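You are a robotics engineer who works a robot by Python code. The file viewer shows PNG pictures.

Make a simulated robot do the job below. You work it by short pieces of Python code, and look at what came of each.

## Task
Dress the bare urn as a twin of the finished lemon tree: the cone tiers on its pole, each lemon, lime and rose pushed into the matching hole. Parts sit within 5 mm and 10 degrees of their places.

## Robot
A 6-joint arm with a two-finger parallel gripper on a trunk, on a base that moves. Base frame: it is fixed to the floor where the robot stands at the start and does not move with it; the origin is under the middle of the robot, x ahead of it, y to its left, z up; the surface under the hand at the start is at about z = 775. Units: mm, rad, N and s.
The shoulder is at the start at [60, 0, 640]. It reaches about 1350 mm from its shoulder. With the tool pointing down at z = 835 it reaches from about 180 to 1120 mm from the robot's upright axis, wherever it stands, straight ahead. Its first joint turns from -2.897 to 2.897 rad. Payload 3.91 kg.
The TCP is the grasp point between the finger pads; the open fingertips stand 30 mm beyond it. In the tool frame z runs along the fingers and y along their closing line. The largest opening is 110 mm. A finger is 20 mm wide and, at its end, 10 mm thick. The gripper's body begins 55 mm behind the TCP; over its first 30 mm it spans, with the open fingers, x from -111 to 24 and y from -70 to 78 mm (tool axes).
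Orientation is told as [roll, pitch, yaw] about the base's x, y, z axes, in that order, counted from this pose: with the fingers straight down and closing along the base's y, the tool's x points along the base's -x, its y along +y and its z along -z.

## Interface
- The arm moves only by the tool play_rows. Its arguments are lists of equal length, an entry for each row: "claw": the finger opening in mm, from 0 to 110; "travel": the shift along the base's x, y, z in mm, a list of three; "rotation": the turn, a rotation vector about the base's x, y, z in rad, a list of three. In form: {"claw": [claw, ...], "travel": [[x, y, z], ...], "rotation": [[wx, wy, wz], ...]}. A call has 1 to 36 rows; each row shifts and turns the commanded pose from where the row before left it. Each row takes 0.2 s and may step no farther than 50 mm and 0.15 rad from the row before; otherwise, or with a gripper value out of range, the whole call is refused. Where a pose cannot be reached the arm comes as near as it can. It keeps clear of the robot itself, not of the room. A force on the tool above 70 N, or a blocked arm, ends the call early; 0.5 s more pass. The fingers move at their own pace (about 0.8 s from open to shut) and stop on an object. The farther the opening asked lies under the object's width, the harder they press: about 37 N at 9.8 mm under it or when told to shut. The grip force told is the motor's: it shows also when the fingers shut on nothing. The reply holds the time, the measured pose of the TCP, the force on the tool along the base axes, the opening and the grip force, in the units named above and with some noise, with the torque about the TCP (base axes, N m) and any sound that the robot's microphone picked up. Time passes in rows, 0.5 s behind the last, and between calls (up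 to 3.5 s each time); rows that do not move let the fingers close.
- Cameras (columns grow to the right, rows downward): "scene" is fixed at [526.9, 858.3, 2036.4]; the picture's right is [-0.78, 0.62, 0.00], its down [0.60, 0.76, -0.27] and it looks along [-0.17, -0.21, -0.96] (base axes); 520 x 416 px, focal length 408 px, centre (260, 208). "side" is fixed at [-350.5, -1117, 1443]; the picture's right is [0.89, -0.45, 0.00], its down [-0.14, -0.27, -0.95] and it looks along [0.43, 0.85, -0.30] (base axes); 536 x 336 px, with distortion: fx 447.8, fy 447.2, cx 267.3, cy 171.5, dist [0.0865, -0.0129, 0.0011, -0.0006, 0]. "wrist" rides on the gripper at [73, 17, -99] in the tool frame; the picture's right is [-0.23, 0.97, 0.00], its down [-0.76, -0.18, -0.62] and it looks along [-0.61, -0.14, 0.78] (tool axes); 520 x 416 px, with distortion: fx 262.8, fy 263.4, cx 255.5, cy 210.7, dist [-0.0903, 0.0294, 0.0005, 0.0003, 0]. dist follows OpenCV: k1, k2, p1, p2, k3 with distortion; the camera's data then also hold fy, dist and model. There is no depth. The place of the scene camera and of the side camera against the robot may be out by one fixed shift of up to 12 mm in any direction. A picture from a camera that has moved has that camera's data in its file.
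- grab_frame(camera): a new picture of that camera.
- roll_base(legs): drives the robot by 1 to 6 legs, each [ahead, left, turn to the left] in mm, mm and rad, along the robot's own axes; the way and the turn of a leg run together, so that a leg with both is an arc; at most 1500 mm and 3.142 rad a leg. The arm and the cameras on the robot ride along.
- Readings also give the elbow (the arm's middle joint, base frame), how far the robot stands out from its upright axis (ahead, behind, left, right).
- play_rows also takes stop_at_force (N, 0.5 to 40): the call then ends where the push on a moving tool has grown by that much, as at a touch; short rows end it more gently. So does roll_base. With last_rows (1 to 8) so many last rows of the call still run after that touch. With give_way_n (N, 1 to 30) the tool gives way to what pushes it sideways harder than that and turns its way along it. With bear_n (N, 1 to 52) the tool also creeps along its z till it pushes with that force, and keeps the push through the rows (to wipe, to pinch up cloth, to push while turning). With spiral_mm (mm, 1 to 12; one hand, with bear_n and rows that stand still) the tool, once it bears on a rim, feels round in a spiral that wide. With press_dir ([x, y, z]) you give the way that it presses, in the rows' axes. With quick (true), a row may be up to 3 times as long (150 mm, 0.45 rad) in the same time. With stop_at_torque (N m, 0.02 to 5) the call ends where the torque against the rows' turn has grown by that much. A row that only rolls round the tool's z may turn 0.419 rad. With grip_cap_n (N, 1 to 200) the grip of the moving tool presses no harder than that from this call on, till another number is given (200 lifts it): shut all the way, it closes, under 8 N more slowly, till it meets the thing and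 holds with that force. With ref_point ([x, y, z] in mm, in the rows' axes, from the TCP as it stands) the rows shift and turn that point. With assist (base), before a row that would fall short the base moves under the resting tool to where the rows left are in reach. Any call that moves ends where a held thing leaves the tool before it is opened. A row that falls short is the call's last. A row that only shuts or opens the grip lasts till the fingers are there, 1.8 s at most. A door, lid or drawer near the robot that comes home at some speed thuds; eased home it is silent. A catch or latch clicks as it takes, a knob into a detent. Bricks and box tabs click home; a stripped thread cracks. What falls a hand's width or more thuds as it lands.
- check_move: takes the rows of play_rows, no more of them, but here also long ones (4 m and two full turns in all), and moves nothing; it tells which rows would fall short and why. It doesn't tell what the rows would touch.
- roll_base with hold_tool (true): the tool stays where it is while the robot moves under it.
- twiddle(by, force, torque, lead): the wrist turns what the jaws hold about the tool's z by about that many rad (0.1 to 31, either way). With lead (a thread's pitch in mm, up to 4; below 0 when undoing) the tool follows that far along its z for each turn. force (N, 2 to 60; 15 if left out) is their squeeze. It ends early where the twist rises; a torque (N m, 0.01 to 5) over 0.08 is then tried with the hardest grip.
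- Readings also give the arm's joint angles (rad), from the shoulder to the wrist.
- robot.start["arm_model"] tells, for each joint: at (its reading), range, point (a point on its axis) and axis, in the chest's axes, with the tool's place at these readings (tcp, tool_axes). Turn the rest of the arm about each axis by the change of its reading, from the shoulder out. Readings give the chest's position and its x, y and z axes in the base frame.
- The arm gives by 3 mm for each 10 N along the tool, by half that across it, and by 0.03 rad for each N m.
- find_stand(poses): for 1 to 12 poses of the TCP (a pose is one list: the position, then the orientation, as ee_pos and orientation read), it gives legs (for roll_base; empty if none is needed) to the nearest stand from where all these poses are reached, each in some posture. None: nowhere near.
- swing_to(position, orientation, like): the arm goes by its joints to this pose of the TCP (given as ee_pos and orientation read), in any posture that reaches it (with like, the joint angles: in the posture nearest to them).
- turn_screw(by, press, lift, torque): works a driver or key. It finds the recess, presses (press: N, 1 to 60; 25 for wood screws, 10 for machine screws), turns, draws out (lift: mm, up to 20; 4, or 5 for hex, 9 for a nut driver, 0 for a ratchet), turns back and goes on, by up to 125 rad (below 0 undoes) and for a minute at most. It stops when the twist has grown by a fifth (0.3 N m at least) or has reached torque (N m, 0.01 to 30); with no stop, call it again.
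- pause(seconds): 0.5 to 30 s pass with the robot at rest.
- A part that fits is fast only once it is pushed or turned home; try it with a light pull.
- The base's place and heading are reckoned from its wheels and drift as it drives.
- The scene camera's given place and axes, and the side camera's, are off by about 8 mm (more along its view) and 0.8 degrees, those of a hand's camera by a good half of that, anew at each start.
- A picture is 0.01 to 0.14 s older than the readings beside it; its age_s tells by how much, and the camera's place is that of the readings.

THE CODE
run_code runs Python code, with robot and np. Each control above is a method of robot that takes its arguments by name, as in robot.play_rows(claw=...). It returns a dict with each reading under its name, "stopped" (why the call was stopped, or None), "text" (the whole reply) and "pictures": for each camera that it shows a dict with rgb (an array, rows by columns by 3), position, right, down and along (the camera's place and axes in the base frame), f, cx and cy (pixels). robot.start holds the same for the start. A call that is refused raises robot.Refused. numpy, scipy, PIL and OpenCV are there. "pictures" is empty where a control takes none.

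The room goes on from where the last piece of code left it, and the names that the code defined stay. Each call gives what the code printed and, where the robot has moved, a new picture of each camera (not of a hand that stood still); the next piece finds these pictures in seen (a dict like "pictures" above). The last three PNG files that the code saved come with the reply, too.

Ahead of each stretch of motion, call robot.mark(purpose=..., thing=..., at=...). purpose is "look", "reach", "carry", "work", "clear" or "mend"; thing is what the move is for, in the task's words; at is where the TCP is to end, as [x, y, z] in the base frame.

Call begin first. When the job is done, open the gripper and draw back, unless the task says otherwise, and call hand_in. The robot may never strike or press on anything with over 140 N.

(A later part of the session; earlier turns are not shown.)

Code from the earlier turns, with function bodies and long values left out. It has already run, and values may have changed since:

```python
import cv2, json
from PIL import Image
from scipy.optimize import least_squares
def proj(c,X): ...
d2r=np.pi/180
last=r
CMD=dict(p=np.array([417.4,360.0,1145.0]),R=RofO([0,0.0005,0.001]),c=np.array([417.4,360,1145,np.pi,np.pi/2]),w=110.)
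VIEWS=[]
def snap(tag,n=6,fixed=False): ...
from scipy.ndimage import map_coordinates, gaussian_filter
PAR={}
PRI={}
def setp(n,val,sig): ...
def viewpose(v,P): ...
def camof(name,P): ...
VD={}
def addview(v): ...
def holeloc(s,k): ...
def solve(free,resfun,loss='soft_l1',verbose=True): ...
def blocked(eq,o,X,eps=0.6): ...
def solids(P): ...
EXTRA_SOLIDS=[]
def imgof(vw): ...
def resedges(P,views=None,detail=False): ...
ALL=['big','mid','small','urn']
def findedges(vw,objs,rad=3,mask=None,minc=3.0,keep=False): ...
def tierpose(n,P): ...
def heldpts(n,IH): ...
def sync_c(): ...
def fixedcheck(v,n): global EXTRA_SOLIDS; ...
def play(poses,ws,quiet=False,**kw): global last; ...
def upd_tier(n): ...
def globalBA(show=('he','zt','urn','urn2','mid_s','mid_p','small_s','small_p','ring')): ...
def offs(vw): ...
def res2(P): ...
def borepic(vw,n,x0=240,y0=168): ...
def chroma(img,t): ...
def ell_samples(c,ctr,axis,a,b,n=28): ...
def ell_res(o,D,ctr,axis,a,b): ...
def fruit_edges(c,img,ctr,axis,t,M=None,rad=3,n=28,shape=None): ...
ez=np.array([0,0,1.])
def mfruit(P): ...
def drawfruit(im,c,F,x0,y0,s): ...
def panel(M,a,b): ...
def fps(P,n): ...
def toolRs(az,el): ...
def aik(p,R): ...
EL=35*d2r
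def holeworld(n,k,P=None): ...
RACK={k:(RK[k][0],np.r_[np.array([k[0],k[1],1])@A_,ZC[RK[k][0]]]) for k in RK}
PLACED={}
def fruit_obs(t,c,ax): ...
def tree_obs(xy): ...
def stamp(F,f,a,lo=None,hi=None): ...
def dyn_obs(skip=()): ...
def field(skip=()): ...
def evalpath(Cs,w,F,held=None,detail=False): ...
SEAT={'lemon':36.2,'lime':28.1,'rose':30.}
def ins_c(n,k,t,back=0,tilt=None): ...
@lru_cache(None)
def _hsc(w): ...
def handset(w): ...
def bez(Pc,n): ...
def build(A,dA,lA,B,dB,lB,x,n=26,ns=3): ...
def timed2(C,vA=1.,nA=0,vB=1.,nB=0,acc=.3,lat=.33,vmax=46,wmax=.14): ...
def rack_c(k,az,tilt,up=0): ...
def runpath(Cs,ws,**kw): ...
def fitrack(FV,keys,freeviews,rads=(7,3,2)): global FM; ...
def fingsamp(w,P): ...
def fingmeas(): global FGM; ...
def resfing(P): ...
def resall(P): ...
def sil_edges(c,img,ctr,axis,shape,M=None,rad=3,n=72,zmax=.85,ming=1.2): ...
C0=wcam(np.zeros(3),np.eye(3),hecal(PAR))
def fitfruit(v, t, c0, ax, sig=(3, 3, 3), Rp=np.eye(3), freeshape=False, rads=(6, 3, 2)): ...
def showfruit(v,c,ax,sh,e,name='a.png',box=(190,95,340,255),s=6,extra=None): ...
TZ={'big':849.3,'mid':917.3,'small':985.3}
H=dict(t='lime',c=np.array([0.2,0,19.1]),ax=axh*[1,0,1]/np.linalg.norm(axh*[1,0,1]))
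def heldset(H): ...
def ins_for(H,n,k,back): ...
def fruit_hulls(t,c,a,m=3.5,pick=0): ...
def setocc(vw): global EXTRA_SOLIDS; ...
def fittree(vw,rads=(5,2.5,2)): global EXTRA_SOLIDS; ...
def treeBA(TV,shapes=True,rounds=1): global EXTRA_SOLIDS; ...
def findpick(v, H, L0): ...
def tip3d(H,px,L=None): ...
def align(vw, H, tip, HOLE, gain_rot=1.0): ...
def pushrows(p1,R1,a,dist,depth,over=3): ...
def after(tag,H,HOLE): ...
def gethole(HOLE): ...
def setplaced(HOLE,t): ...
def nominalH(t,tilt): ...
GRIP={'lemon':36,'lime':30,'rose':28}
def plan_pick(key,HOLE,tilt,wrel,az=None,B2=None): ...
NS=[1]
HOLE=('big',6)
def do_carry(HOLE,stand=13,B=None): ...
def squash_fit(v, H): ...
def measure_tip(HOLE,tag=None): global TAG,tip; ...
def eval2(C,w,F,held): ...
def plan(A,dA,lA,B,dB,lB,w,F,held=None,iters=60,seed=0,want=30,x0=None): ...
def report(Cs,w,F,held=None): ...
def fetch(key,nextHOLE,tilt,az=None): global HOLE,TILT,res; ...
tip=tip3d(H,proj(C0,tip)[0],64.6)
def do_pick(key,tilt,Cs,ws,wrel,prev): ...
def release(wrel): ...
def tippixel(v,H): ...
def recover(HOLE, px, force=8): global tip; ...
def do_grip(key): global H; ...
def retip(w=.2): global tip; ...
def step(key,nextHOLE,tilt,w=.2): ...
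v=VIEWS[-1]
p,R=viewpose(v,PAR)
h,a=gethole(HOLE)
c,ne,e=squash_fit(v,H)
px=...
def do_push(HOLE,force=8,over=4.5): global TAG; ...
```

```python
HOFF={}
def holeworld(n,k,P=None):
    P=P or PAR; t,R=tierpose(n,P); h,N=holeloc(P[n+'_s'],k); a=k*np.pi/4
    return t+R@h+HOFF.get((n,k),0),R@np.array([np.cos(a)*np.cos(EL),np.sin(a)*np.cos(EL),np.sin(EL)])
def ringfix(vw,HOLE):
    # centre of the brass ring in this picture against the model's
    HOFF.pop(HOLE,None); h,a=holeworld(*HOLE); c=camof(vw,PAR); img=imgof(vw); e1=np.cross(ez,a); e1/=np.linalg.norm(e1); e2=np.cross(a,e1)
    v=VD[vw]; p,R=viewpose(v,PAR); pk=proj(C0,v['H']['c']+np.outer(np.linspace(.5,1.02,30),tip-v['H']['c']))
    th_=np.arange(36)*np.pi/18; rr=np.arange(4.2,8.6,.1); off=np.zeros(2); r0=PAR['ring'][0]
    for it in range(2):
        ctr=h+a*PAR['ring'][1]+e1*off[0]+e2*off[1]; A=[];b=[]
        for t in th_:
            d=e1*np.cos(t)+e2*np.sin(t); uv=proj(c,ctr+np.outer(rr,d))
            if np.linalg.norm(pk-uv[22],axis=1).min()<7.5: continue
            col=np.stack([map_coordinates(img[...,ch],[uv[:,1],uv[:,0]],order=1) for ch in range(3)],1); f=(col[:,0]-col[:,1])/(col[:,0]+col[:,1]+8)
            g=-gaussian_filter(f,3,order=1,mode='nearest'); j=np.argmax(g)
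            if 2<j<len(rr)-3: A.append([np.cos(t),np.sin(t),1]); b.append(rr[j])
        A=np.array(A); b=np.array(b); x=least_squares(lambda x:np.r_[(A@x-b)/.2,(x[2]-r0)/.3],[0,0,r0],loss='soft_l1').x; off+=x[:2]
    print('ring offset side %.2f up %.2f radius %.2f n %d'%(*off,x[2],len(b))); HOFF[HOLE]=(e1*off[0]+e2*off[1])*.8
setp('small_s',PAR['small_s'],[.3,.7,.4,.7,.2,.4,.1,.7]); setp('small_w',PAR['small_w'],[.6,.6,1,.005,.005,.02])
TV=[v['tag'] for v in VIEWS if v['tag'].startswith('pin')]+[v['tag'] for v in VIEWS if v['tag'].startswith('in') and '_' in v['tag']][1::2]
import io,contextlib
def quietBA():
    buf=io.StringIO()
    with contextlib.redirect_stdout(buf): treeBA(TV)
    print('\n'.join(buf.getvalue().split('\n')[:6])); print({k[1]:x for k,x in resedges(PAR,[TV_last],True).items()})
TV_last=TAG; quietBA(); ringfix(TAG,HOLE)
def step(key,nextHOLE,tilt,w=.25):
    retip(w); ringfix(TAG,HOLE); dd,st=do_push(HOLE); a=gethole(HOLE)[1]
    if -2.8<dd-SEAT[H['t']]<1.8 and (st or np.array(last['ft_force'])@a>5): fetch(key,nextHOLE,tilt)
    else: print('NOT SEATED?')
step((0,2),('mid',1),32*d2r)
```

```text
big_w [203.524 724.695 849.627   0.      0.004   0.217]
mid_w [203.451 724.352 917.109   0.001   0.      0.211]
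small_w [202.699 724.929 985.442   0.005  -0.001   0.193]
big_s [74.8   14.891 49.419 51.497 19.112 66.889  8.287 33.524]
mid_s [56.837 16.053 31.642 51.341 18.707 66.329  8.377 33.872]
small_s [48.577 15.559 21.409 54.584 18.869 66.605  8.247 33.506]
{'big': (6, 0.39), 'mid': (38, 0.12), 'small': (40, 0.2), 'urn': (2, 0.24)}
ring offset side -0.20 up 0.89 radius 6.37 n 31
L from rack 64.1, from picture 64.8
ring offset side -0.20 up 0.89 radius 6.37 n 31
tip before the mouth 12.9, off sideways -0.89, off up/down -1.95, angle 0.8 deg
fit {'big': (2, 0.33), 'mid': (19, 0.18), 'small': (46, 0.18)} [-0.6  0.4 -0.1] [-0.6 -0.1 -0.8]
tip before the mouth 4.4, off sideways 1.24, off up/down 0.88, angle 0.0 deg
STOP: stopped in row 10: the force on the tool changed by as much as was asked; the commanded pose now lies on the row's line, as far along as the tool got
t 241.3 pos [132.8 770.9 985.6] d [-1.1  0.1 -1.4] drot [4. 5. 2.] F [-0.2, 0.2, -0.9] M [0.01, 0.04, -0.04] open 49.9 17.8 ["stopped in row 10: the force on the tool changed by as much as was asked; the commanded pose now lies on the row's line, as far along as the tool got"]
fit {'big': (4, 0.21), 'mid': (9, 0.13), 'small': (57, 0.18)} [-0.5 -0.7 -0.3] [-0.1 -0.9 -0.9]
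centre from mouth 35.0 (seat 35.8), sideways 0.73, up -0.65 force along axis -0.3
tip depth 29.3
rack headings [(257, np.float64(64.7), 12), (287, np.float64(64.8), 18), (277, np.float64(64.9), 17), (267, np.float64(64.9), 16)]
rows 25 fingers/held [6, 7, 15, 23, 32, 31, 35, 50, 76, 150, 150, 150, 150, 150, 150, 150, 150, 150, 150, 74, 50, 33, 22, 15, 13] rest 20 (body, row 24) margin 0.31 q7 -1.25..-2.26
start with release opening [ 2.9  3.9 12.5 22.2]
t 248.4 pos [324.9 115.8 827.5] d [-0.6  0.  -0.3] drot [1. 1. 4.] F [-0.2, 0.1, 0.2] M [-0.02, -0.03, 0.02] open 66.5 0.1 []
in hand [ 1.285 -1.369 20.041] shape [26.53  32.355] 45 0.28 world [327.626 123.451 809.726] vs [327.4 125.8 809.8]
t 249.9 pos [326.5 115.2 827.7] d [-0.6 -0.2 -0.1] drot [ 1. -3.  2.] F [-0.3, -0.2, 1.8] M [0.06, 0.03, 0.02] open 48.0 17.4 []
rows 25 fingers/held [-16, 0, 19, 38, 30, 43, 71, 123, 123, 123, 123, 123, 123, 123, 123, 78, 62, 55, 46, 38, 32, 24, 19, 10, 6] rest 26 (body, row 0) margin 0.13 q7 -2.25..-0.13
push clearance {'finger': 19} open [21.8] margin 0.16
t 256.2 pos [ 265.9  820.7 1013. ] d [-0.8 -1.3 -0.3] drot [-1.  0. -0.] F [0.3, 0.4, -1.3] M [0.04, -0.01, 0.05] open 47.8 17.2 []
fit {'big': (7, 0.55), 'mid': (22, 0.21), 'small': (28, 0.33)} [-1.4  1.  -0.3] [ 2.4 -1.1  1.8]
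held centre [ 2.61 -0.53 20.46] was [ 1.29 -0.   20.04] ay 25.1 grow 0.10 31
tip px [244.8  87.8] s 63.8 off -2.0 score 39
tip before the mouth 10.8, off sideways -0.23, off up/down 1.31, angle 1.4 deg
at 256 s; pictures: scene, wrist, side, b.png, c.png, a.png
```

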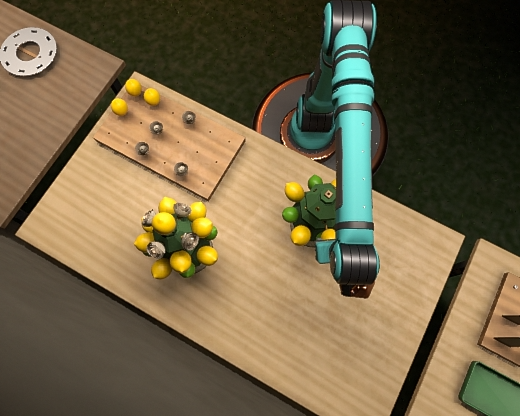

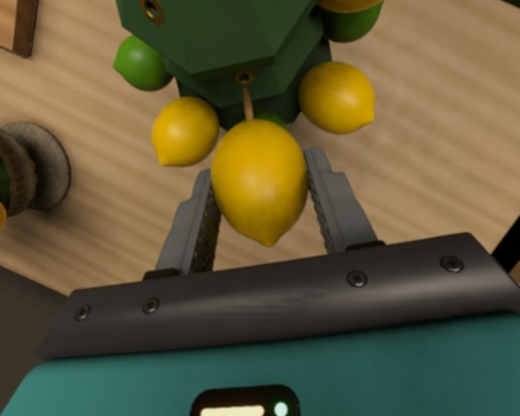

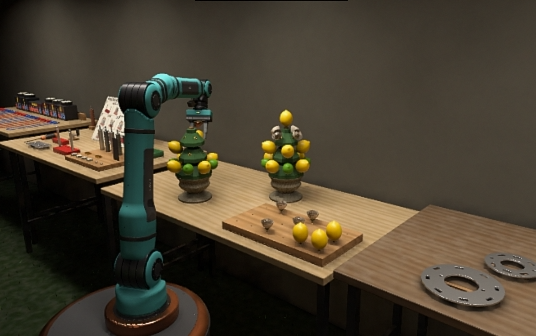

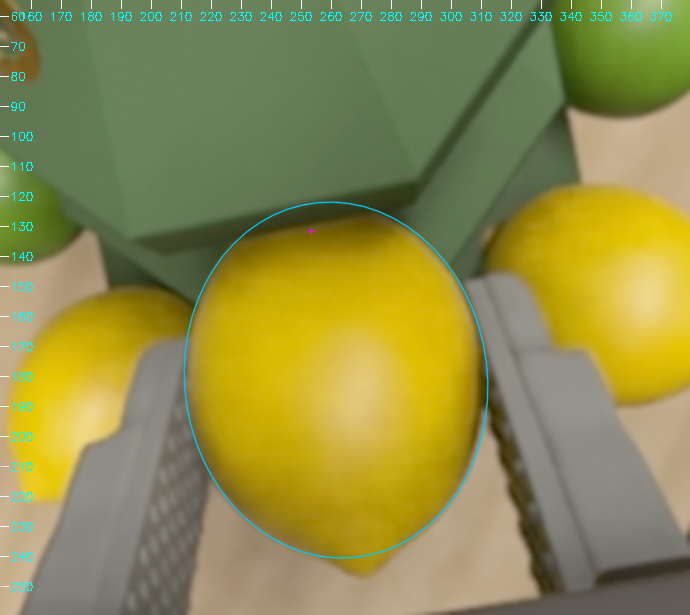

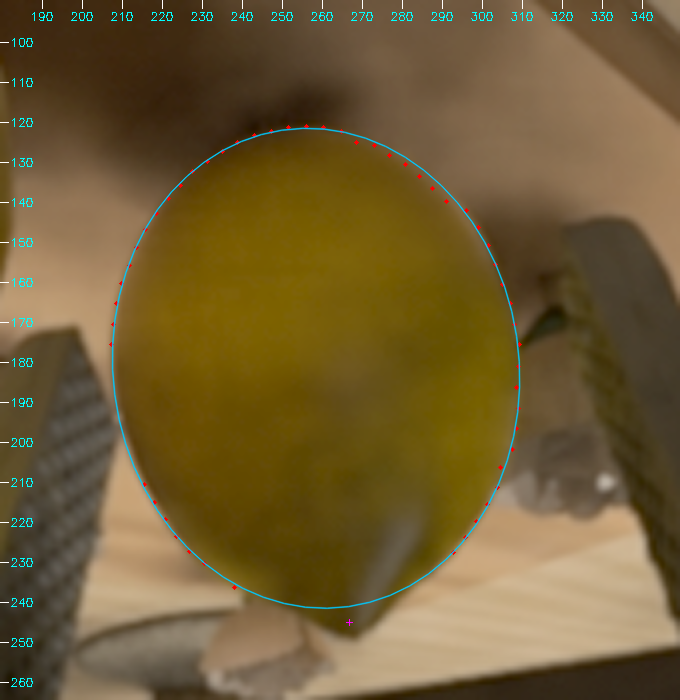

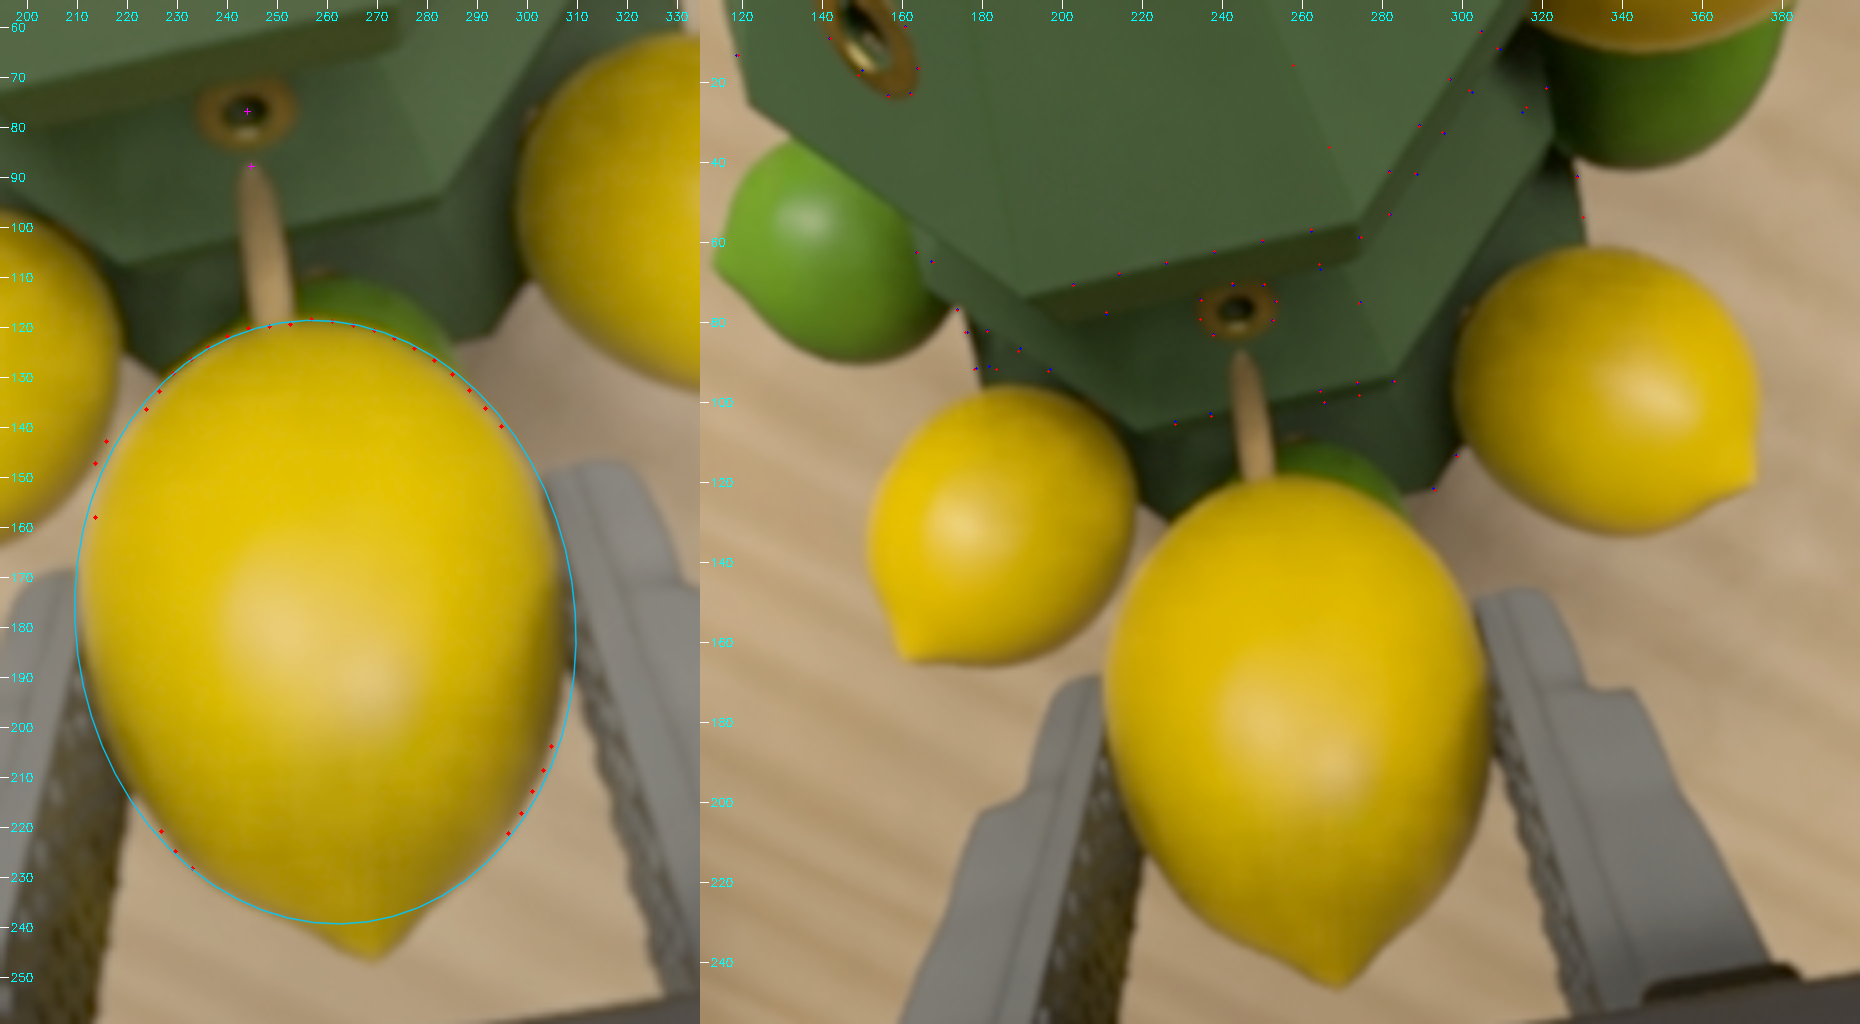

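```python
def ringfix(vw,HOLE):
    HOFF.pop(HOLE,None); h,a=holeworld(*HOLE); c=camof(vw,PAR); img=imgof(vw); e1=np.cross(ez,a); e1/=np.linalg.norm(e1); e2=np.cross(a,e1)
    v=VD[vw]; p,R=viewpose(v,PAR); pk=proj(C0,v['H']['c']+np.outer(np.linspace(.5,1.02,30),tip-v['H']['c'])); S=solids(PAR)
    th_=np.arange(36)*np.pi/18; rr=np.arange(4.2,8.6,.1); off=np.zeros(2); r0=PAR['ring'][0]
    for it in range(2):
        ctr=h+a*PAR['ring'][1]+e1*off[0]+e2*off[1]; A=[];b=[]
        for t in th_:
            d=e1*np.cos(t)+e2*np.sin(t); uv=proj(c,ctr+np.outer(rr,d))
            if np.linalg.norm(pk-uv[22],axis=1).min()<7.5: continue
            if any(blocked(eq,c['position'],(ctr+d*8+a*.3)[None])[0] for eq in S): continue
            col=np.stack([map_coordinates(img[...,ch],[uv[:,1],uv[:,0]],order=1) for ch in range(3)],1); f=(col[:,0]-col[:,1])/(col[:,0]+col[:,1]+8)
            g=-gaussian_filter(f,3,order=1,mode='nearest'); j=np.argmax(g)
            if 2<j<len(rr)-3: A.append([np.cos(t),np.sin(t),1]); b.append(rr[j])
        A=np.array(A); b=np.array(b); x=least_squares(lambda x:np.r_[(A@x-b)/.3,(x[2]-r0)/.1,(off+x[:2])/1.],[0,0,r0],loss='soft_l1').x; off+=x[:2]
    print('ring offset side %.2f up %.2f radius %.2f n %d'%(*off,x[2],len(b))); HOFF[HOLE]=(e1*off[0]+e2*off[1])*.7
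TV+=[v['tag'] for v in VIEWS[-4:] if not v['tag'].startswith('at')]; TV_last=TAG; quietBA()
step((1,0),('mid',7),22*d2r,w=.35)
```

```text
big_w [203.548 724.679 849.627   0.      0.004   0.217]
mid_w [203.475 724.338 917.194   0.001   0.001   0.211]
small_w [202.923 724.91  985.134   0.002  -0.001   0.194]
big_s [74.76  14.951 49.389 51.53  19.112 66.889  8.287 33.582]
mid_s [56.828 16.052 31.622 51.149 18.707 66.329  8.377 33.814]
small_s [48.686 16.058 21.391 54.486 18.87  66.669  8.246 33.993]
{'big': (7, 0.47), 'mid': (22, 0.26), 'small': (28, 0.19)}
L from rack 63.4, from picture 63.8
ring offset side -0.12 up -0.03 radius 6.66 n 18
tip before the mouth 11.7, off sideways -0.02, off up/down 2.02, angle 1.4 deg
fit {'big': (7, 0.51), 'mid': (16, 0.31), 'small': (38, 0.27)} [-1.1  0.  -0.1] [ 0.7 -1.6  0.6]
tip before the mouth 3.4, off sideways 0.02, off up/down 0.78, angle 0.0 deg
STOP: stopped in row 10: the force on the tool changed by as much as was asked; the commanded pose now lies on the row's line, as far along as the tool got
t 260.0 pos [248.1 793.3 988.3] d [-1.8  0.5  0.8] drot [-6. -5.  3.] F [0.7, -0.3, -0.7] M [0.0, -0.07, 0.05] open 47.2 17.0 ["stopped in row 10: the force on the tool changed by as much as was asked; the commanded pose now lies on the row's line, as far along as the tool got"]
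fit {'big': (1, 0.0), 'mid': (9, 0.31), 'small': (43, 0.45)} [-0.1  1.1  0.2] [-2.1 -1.1  6.4]
centre from mouth 34.5 (seat 35.8), sideways 0.40, up -0.19 force along axis -0.3
tip depth 29.1
rack headings [(147, np.float64(60.4), 13), (157, np.float64(60.4), 18), (167, np.float64(60.5), 26), (177, np.float64(61.0), 29)]
rows 27 fingers/held [5, 6, 14, 23, 37, 38, 52, 75, 150, 150, 150, 150, 150, 150, 150, 150, 150, 150, 150, 150, 84, 58, 40, 28, 19, 15, 13] rest 28 (body, row 26) margin 0.12 q7 -0.12..0.01
start with release opening [ 2.4  3.5 11.7 22.8]
t 267.3 pos [457.8  23.8 829.2] d [ 0.1  0.1 -0.1] drot [-1.  2.  5.] F [0.3, 0.1, 0.1] M [0.01, -0.04, -0.01] open 65.3 0.1 []
in hand [-1.829 -2.407 21.562] shape [27.149 32.255] 52 0.26 world [464.086  16.814 810.27 ] vs [463.5  19.3 809.8]
t 269.3 pos [456.7  22.8 829.9] d [0.4 1.3 0.5] drot [-2. -1.  1.] F [0.0, 0.6, 1.3] M [0.02, 0.0, 0.05] open 49.0 17.4 []
rows 22 fingers/held [-16, 0, 20, 46, 70, 61, 59, 81, 123, 123, 123, 123, 123, 123, 123, 123, 82, 55, 31, 21, 11, 6] rest 29 (box, row 15) margin 0.20 q7 0.01..0.97
push clearance {'finger': 17} open [19.] margin 0.28
t 275.0 pos [ 301.5  661.4 1014.5] d [-0.7  1.1  0.2] drot [-4. -2.  4.] F [0.6, -0.2, -0.6] M [0.0, -0.01, 0.01] open 49.0 17.5 []
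fit {'big': (4, 0.28), 'mid': (20, 0.66), 'small': (55, 0.25)} [-0.7  1.2 -0.3] [ 1.1 -2.5  2.3]
held centre [-1.31  0.58 22.26] was [-1.83 -0.   21.56] ay 25.8 grow -0.22 34
tip px [252.4 106.8] s 62.8 off -1.3 score 53
tip before the mouth 10.3, off sideways -1.14, off up/down 0.90, angle 1.7 deg
at 275 s; pictures: scene, wrist, side, b.png, c.png, a.png
```

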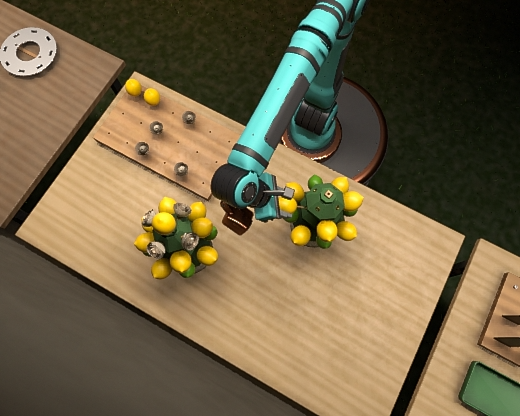

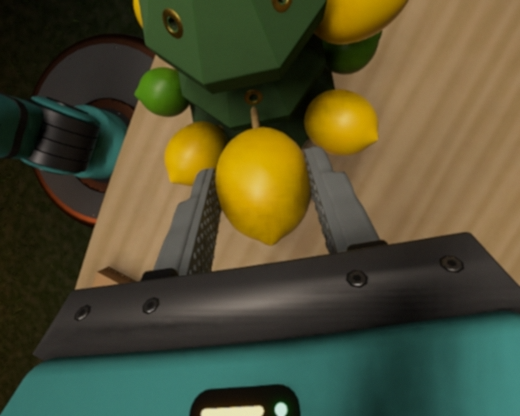

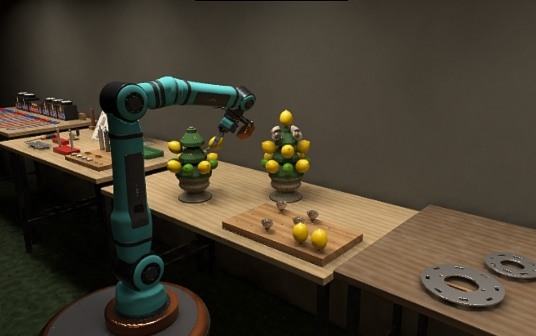

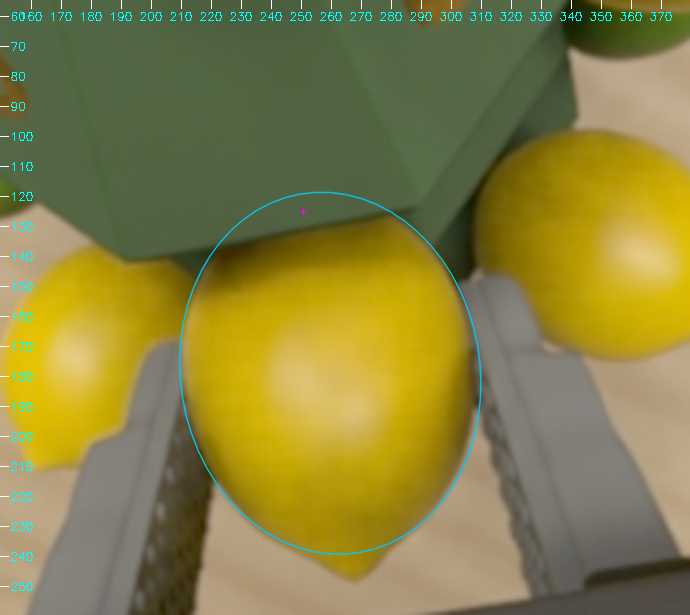

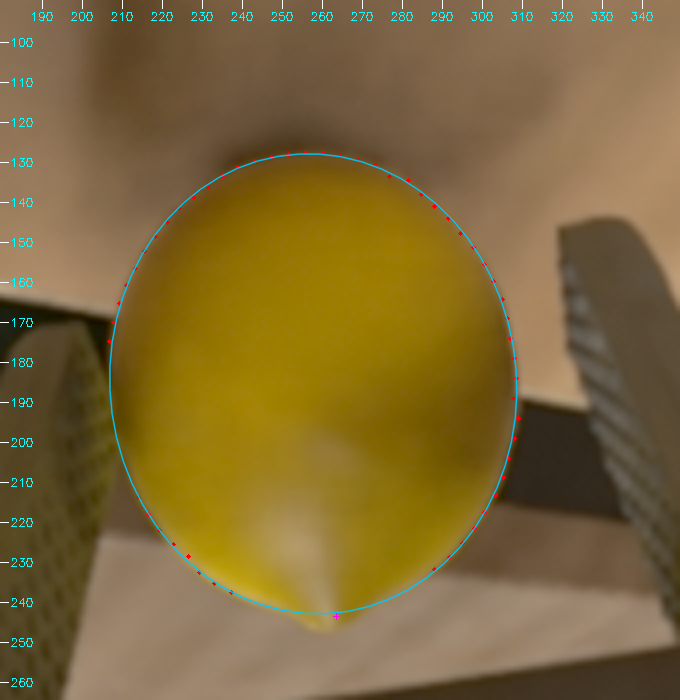

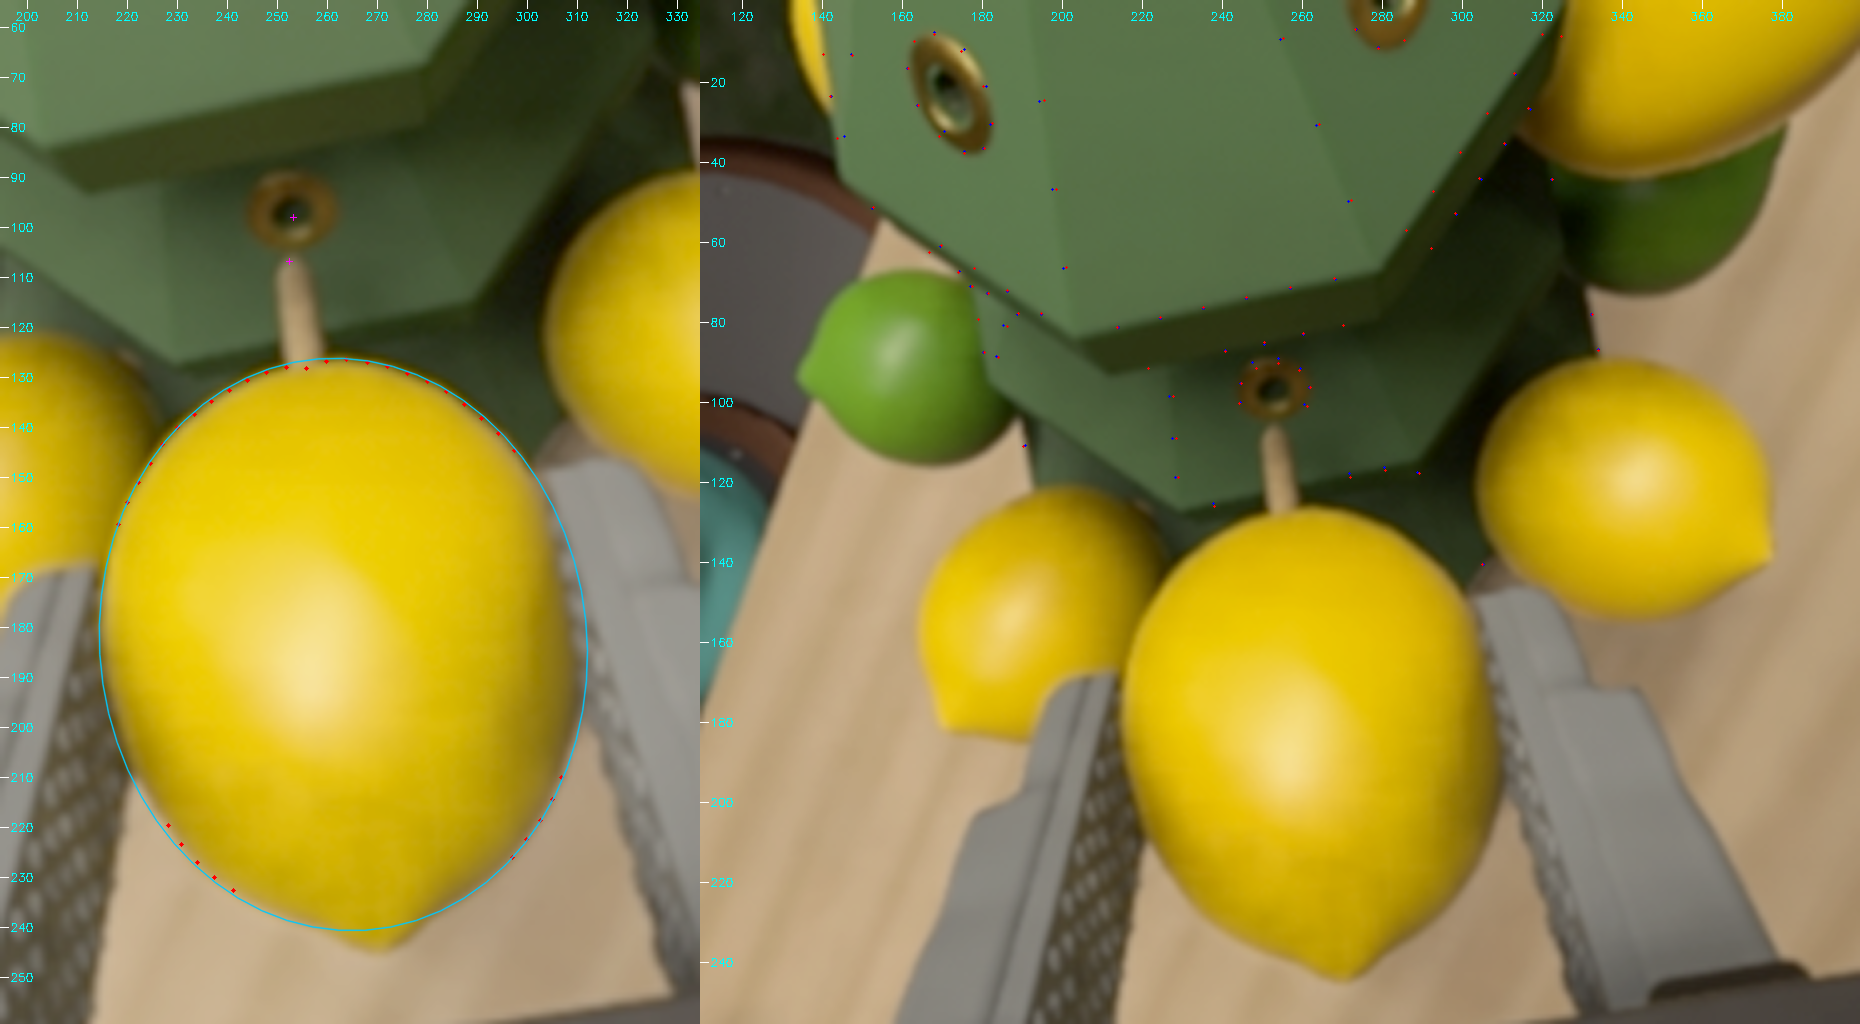

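```python
def fittier(vw):
    global EXTRA_SOLIDS
    for n in TZ: setp(n+'_w',PAR[n+'_w'],[.3,.3,.15,.003,.003,.012])
    for it in range(2):
        setocc(vw); findedges(vw,ALL,2); solve(['v_'+vw,'big_w','mid_w','small_w'],lambda P:resedges(P,[vw]))
    EXTRA_SOLIDS=[]; print({k[1]:x for k,x in resedges(PAR,[vw],True).items()},[(PAR[n+'_w']-PRI[n+'_w'][0]).round(3).tolist() for n in('mid','small')])
def step(key,nextHOLE,tilt,w=.3):
    fittier(TAG); retip(w); ringfix(TAG,HOLE); dd,st=do_push(HOLE); a=gethole(HOLE)[1]
    if -2.8<dd-SEAT[H['t']]<1.8 and (st or np.array(last['ft_force'])@a>5):
        if key: fetch(key,nextHOLE,tilt)
    else: print('NOT SEATED?')
SEAT['lemon']=35.4
step((0,0),('mid',5),22*d2r)
```

```text
{'big': (3, 0.31), 'mid': (22, 0.16), 'small': (55, 0.2)} [[-0.371, 0.05, 0.062, -0.002, -0.001, -0.005], [0.455, -0.207, -0.006, -0.002, -0.001, -0.007]]
L from rack 64.1, from picture 62.8
ring offset side 0.18 up 0.49 radius 6.56 n 27
tip before the mouth 11.3, off sideways -1.02, off up/down 0.41, angle 1.5 deg
fit {'big': (4, 0.25), 'mid': (18, 0.29), 'small': (58, 0.19)} [-0.3  0.7 -0.1] [ 1.2 -0.7  0.3]
tip before the mouth 3.2, off sideways -0.34, off up/down 0.57, angle 0.0 deg
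STOP: stopped in row 10: the force on the tool changed by as much as was asked; the commanded pose now lies on the row's line, as far along as the tool got
t 278.8 pos [274.1 677.3 990.5] d [-0.7 -0.2  0.7] drot [-4.  1.  9.] F [0.0, -0.7, 1.4] M [-0.02, -0.03, 0.03] open 49.4 17.4 ["stopped in row 10: the force on the tool changed by as much as was asked; the commanded pose now lies on the row's line, as far along as the tool got"]
fit {'big': (5, 0.55), 'mid': (7, 0.62), 'small': (61, 0.2)} [-0.1  1.  -0.6] [ 1.2 -3.1 -0.3]
centre from mouth 35.6 (seat 35.4), sideways 0.30, up -0.55 force along axis 1.1
tip depth 28.2
rack headings [(107, np.float64(57.7), 29), (117, np.float64(57.8), 29), (87, np.float64(57.8), 25), (97, np.float64(57.8), 29)]
rows 23 fingers/held [7, 9, 19, 37, 66, 150, 150, 150, 150, 150, 150, 150, 150, 150, 150, 83, 62, 57, 55, 50, 43, 35, 30] rest 36 (box, row 5) margin 0.22 q7 1.00..0.88
start with release opening [ 4.5  6.6 18.  37. ]
t 285.3 pos [383.9  -6.5 829.8] d [ 0.5 -1.2  0.5] drot [4. 2. 1.] F [0.2, 0.5, 0.7] M [-0.01, -0.01, 0.02] open 65.6 0.1 []
in hand [-2.461 -0.77  22.09 ] shape [26.715 32.186] 38 0.41 world [385.386 -16.42  810.381] vs [385.1 -12.8 809.8]
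t 286.8 pos [384.4  -5.1 830.7] d [1.9 0.5 1.4] drot [1. 4. 1.] F [0.3, -0.2, -0.4] M [0.02, 0.0, 0.02] open 50.5 17.0 []
rows 23 fingers/held [-16, 0, 19, 39, 28, 33, 64, 123, 123, 123, 123, 123, 123, 123, 123, 123, 123, 79, 59, 33, 21, 11, 6] rest 43 (body, row 0) margin 0.27 q7 0.87..2.73
push clearance {'finger': 16} open [18.7] margin 0.24
t 292.8 pos [ 139.2  625.2 1015.4] d [ 0.5 -1.   0.1] drot [-2.  4.  7.] F [0.5, 0.5, -0.7] M [-0.01, 0.03, 0.03] open 50.5 18.3 []
fit {'big': (4, 0.34), 'mid': (24, 0.38), 'small': (52, 0.38), 'urn': (1, 0.09)} [0.2 0.6 0.2] [-1.3 -0.4 -0.5]
held centre [-2.73  0.4  22.38] was [-2.46 -0.   22.09] ay 25.0 grow -0.08 35
tip px [254.8 107.2] s 64.5 off 1.0 score 55
tip before the mouth 13.8, off sideways 0.92, off up/down 0.87, angle 0.4 deg
at 293 s; pictures: scene, wrist, side, b.png, c.png, a.png
```

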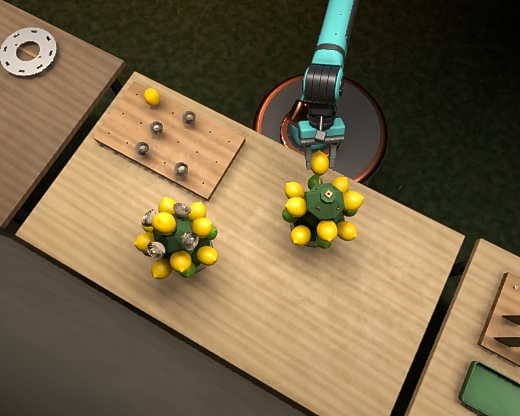

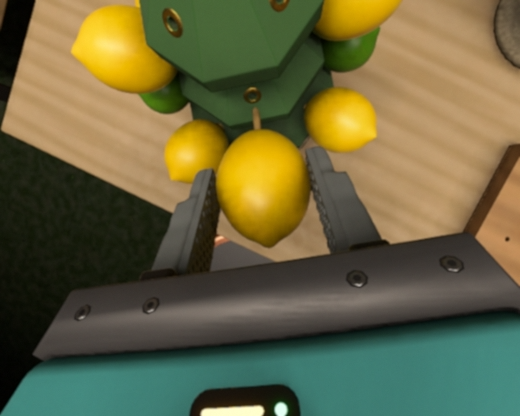

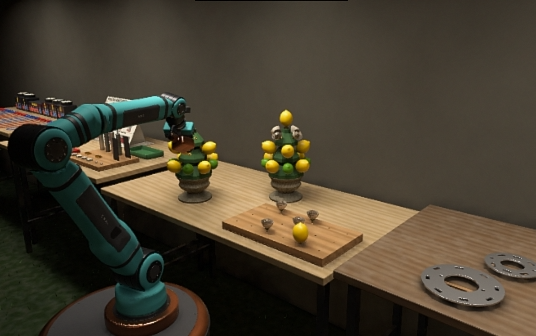

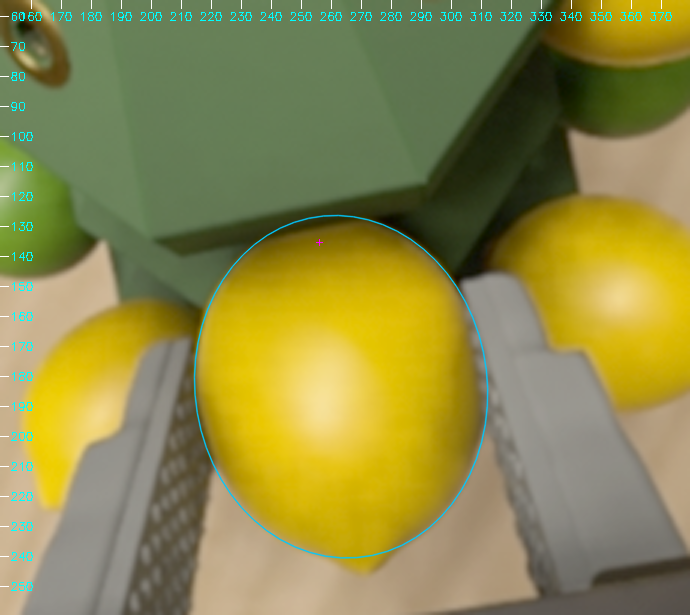

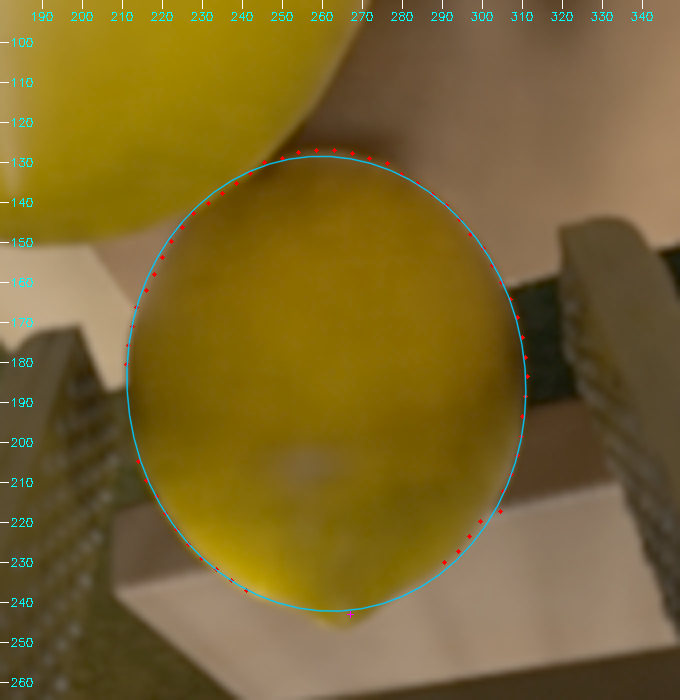

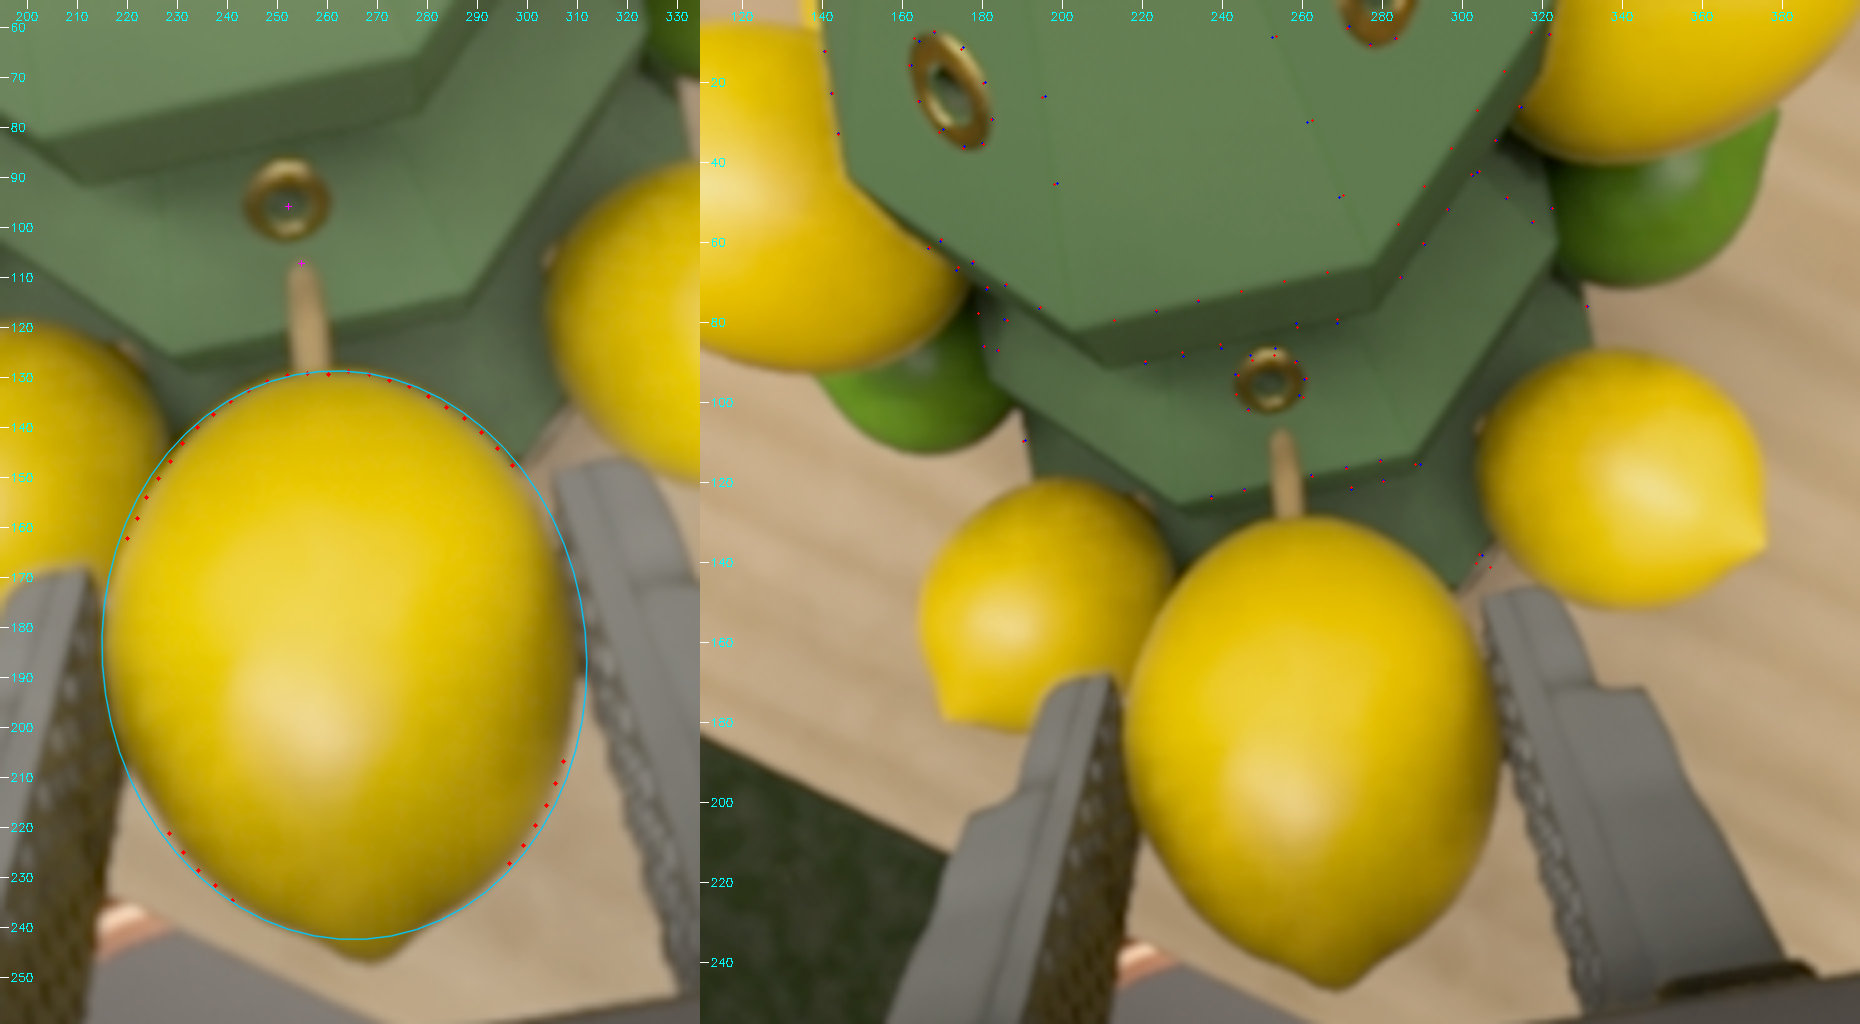

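```python
import inspect
step(None,None,None)
print(last['text'])
```

```text
{'big': (4, 0.32), 'mid': (24, 0.16), 'small': (52, 0.22)} [[0.067, 0.213, 0.012, -0.002, 0.002, -0.003], [-0.214, -0.216, -0.002, -0.0, 0.004, 0.006]]
L from rack 65.0, from picture 64.5
ring offset side 0.20 up 1.19 radius 6.28 n 29
tip before the mouth 13.5, off sideways 1.02, off up/down -0.81, angle 0.4 deg
fit {'big': (2, 0.18), 'mid': (19, 0.52), 'small': (46, 0.2)} [-0.  -0.5  0.3] [-0.  -0.9  0.8]
tip before the mouth 3.5, off sideways -0.27, off up/down -0.64, angle 0.0 deg
STOP: stopped in row 10: the force on the tool changed by as much as was asked; the commanded pose now lies on the row's line, as far along as the tool got
t 296.6 pos [158.1 656.7 992.3] d [0.4 0.4 0.8] drot [-2.  3.  4.] F [-0.7, -1.4, -0.6] M [-0.06, 0.01, -0.03] open 50.5 17.7 ["stopped in row 10: the force on the tool changed by as much as was asked; the commanded pose now lies on the row's line, as far along as the tool got"]
fit {'big': (4, 0.15), 'mid': (8, 0.8), 'small': (55, 0.49)} [-0.1 -1.  -0.3] [ 2.4 -1.6  5.3]
centre from mouth 35.4 (seat 35.4), sideways -0.03, up -0.62 force along axis 0.9
tip depth 29.5
t: 296.6
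ee_pos: [158.1, 656.7, 992.3]
orientation: [-0.002, 0.583, -2.148]
ft_force: [-0.7, -1.4, -0.6]
moment: [-0.06, 0.01, -0.03]
opening: 50.5
finger_force: 17.7
joint angles: [-0.688, -0.56, 0.0, 2.22, 0.208, 0.93, 2.758]
elbow: [-327.3, 212.2, 1166.1]
joints allow a turn about the tool's z of: [0.175, -5.76]
robot x, y, heading: [-177.6, 384.3, 0.003]
stands out: [376.0, 305.0, 307.0, 305.0]
chest position: [-115.1, 386.4, 638.8]
chest axes: [[1.0, 0.0014, -0.0005], [-0.0014, 1.0, 0.0004], [0.0005, -0.0004, 1.0]]
stopped in row 10: the force on the tool changed by as much as was asked; the commanded pose now lies on the row's line, as far along as the tool got
at 297 s; pictures: scene, wrist, side, b.png
```

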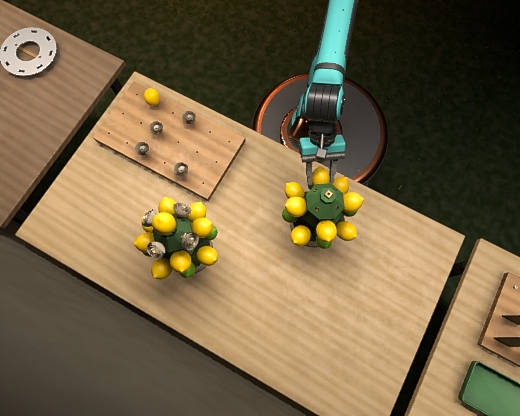

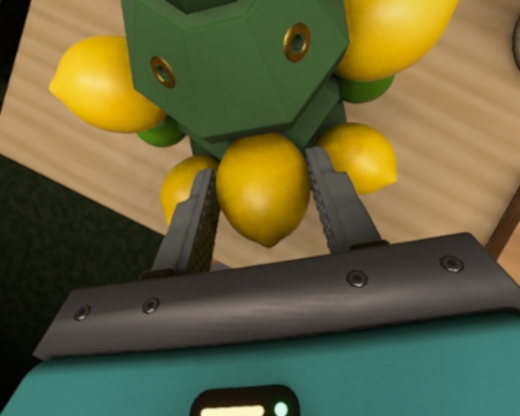

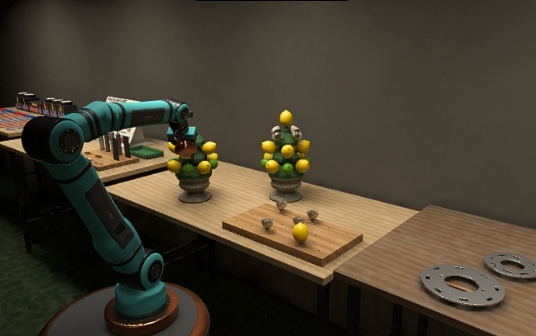

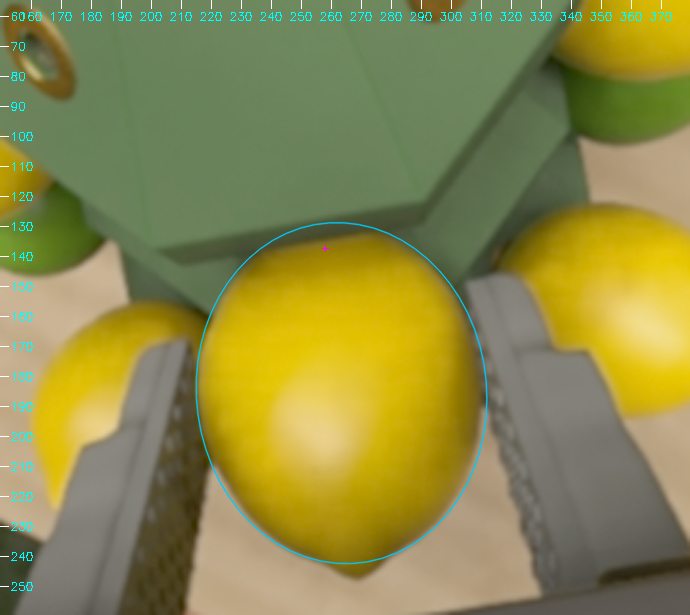

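```python
print(RACK)
rows=[]
for nm,v in VD.items():
    try: c=camof(nm,PAR)
    except Exception as e: continue
    for k,(t,x) in RACK.items():
        if t!='rose': continue
        d=x-c['position']; z=d@c['along']
        if z<30: continue
        uv=proj(c,x[None])[0]
        if 25<uv[0]<495 and 25<uv[1]<290 and np.linalg.norm(d)<260: rows.append((np.linalg.norm(d),nm,k,uv.round(),np.degrees(np.arcsin(-d[2]/np.linalg.norm(d))).round()))
rows.sort(key=lambda r:r[0])
for r in rows: print(round(r[0]),r[1:])
```

```text
{(0, 1): ('lemon', array([356.066,  57.185, 809.8  ])), (0, 3): ('rose', array([298.995, 194.008, 800.   ])), (1, 2): ('rose', array([406.025, 156.949, 800.   ])), (2, 2): ('rose', array([484.635, 188.88 , 800.   ])), (2, 4): ('rose', array([427.795, 326.859, 800.   ]))}
120 ('at4', (2, 4), array([384.,  63.]), np.float64(47.0))
123 ('at6', (0, 3), array([119., 102.]), np.float64(49.0))
133 ('at2', (2, 4), array([420.,  73.]), np.float64(44.0))
172 ('at5', (2, 4), array([145., 203.]), np.float64(28.0))
182 ('at4', (1, 2), array([ 64., 188.]), np.float64(29.0))
183 ('at8_53', (0, 3), array([392., 173.]), np.float64(30.0))
200 ('at4', (2, 2), array([196., 218.]), np.float64(26.0))
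203 ('at10_61', (0, 3), array([328., 194.]), np.float64(21.0))
206 ('at7_49', (1, 2), array([305., 227.]), np.float64(25.0))
207 ('at10_61', (1, 2), array([180., 215.]), np.float64(20.0))
209 ('at9_57', (2, 2), array([254., 228.]), np.float64(26.0))
217 ('at8_53', (2, 4), array([133., 228.]), np.float64(25.0))
231 ('at9_57', (1, 2), array([356., 223.]), np.float64(23.0))
238 ('at7_49', (2, 2), array([214., 252.]), np.float64(21.0))
240 ('at3', (2, 4), array([312., 244.]), np.float64(21.0))
246 ('at2', (0, 3), array([244., 247.]), np.float64(22.0))
251 ('at1', (0, 3), array([407., 229.]), np.float64(20.0))
251 ('grip1', (0, 3), array([404., 230.]), np.float64(20.0))
at 297 s; pictures: none, as the robot has not moved
```

```python
ims=[]
for r in rows[:9]:
    d,nm,k,uv,el=r; c=camof(nm,PAR); img=imgof(nm).clip(0,255).astype(np.uint8); hw=int(263/d*42*1.05)
    pad=cv2.copyMakeBorder(img,200,200,200,200,0)
    x,y=int(uv[0])+200,int(uv[1])+200
    im=pad[y-hw:y+hw,x-hw:x+hw]; im=(255*(im/255.)**.7).astype(np.uint8); im=cv2.resize(im,(420,420),interpolation=cv2.INTER_CUBIC); cv2.putText(im,'%s %s'%(nm,k),(5,15),0,.5,(0,255,255),1); ims.append(im)
Image.fromarray(np.vstack([np.hstack(ims[i:i+3]) for i in(0,3,6)])).save('a.png')
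```

```text
at 297 s; pictures: a.png
```

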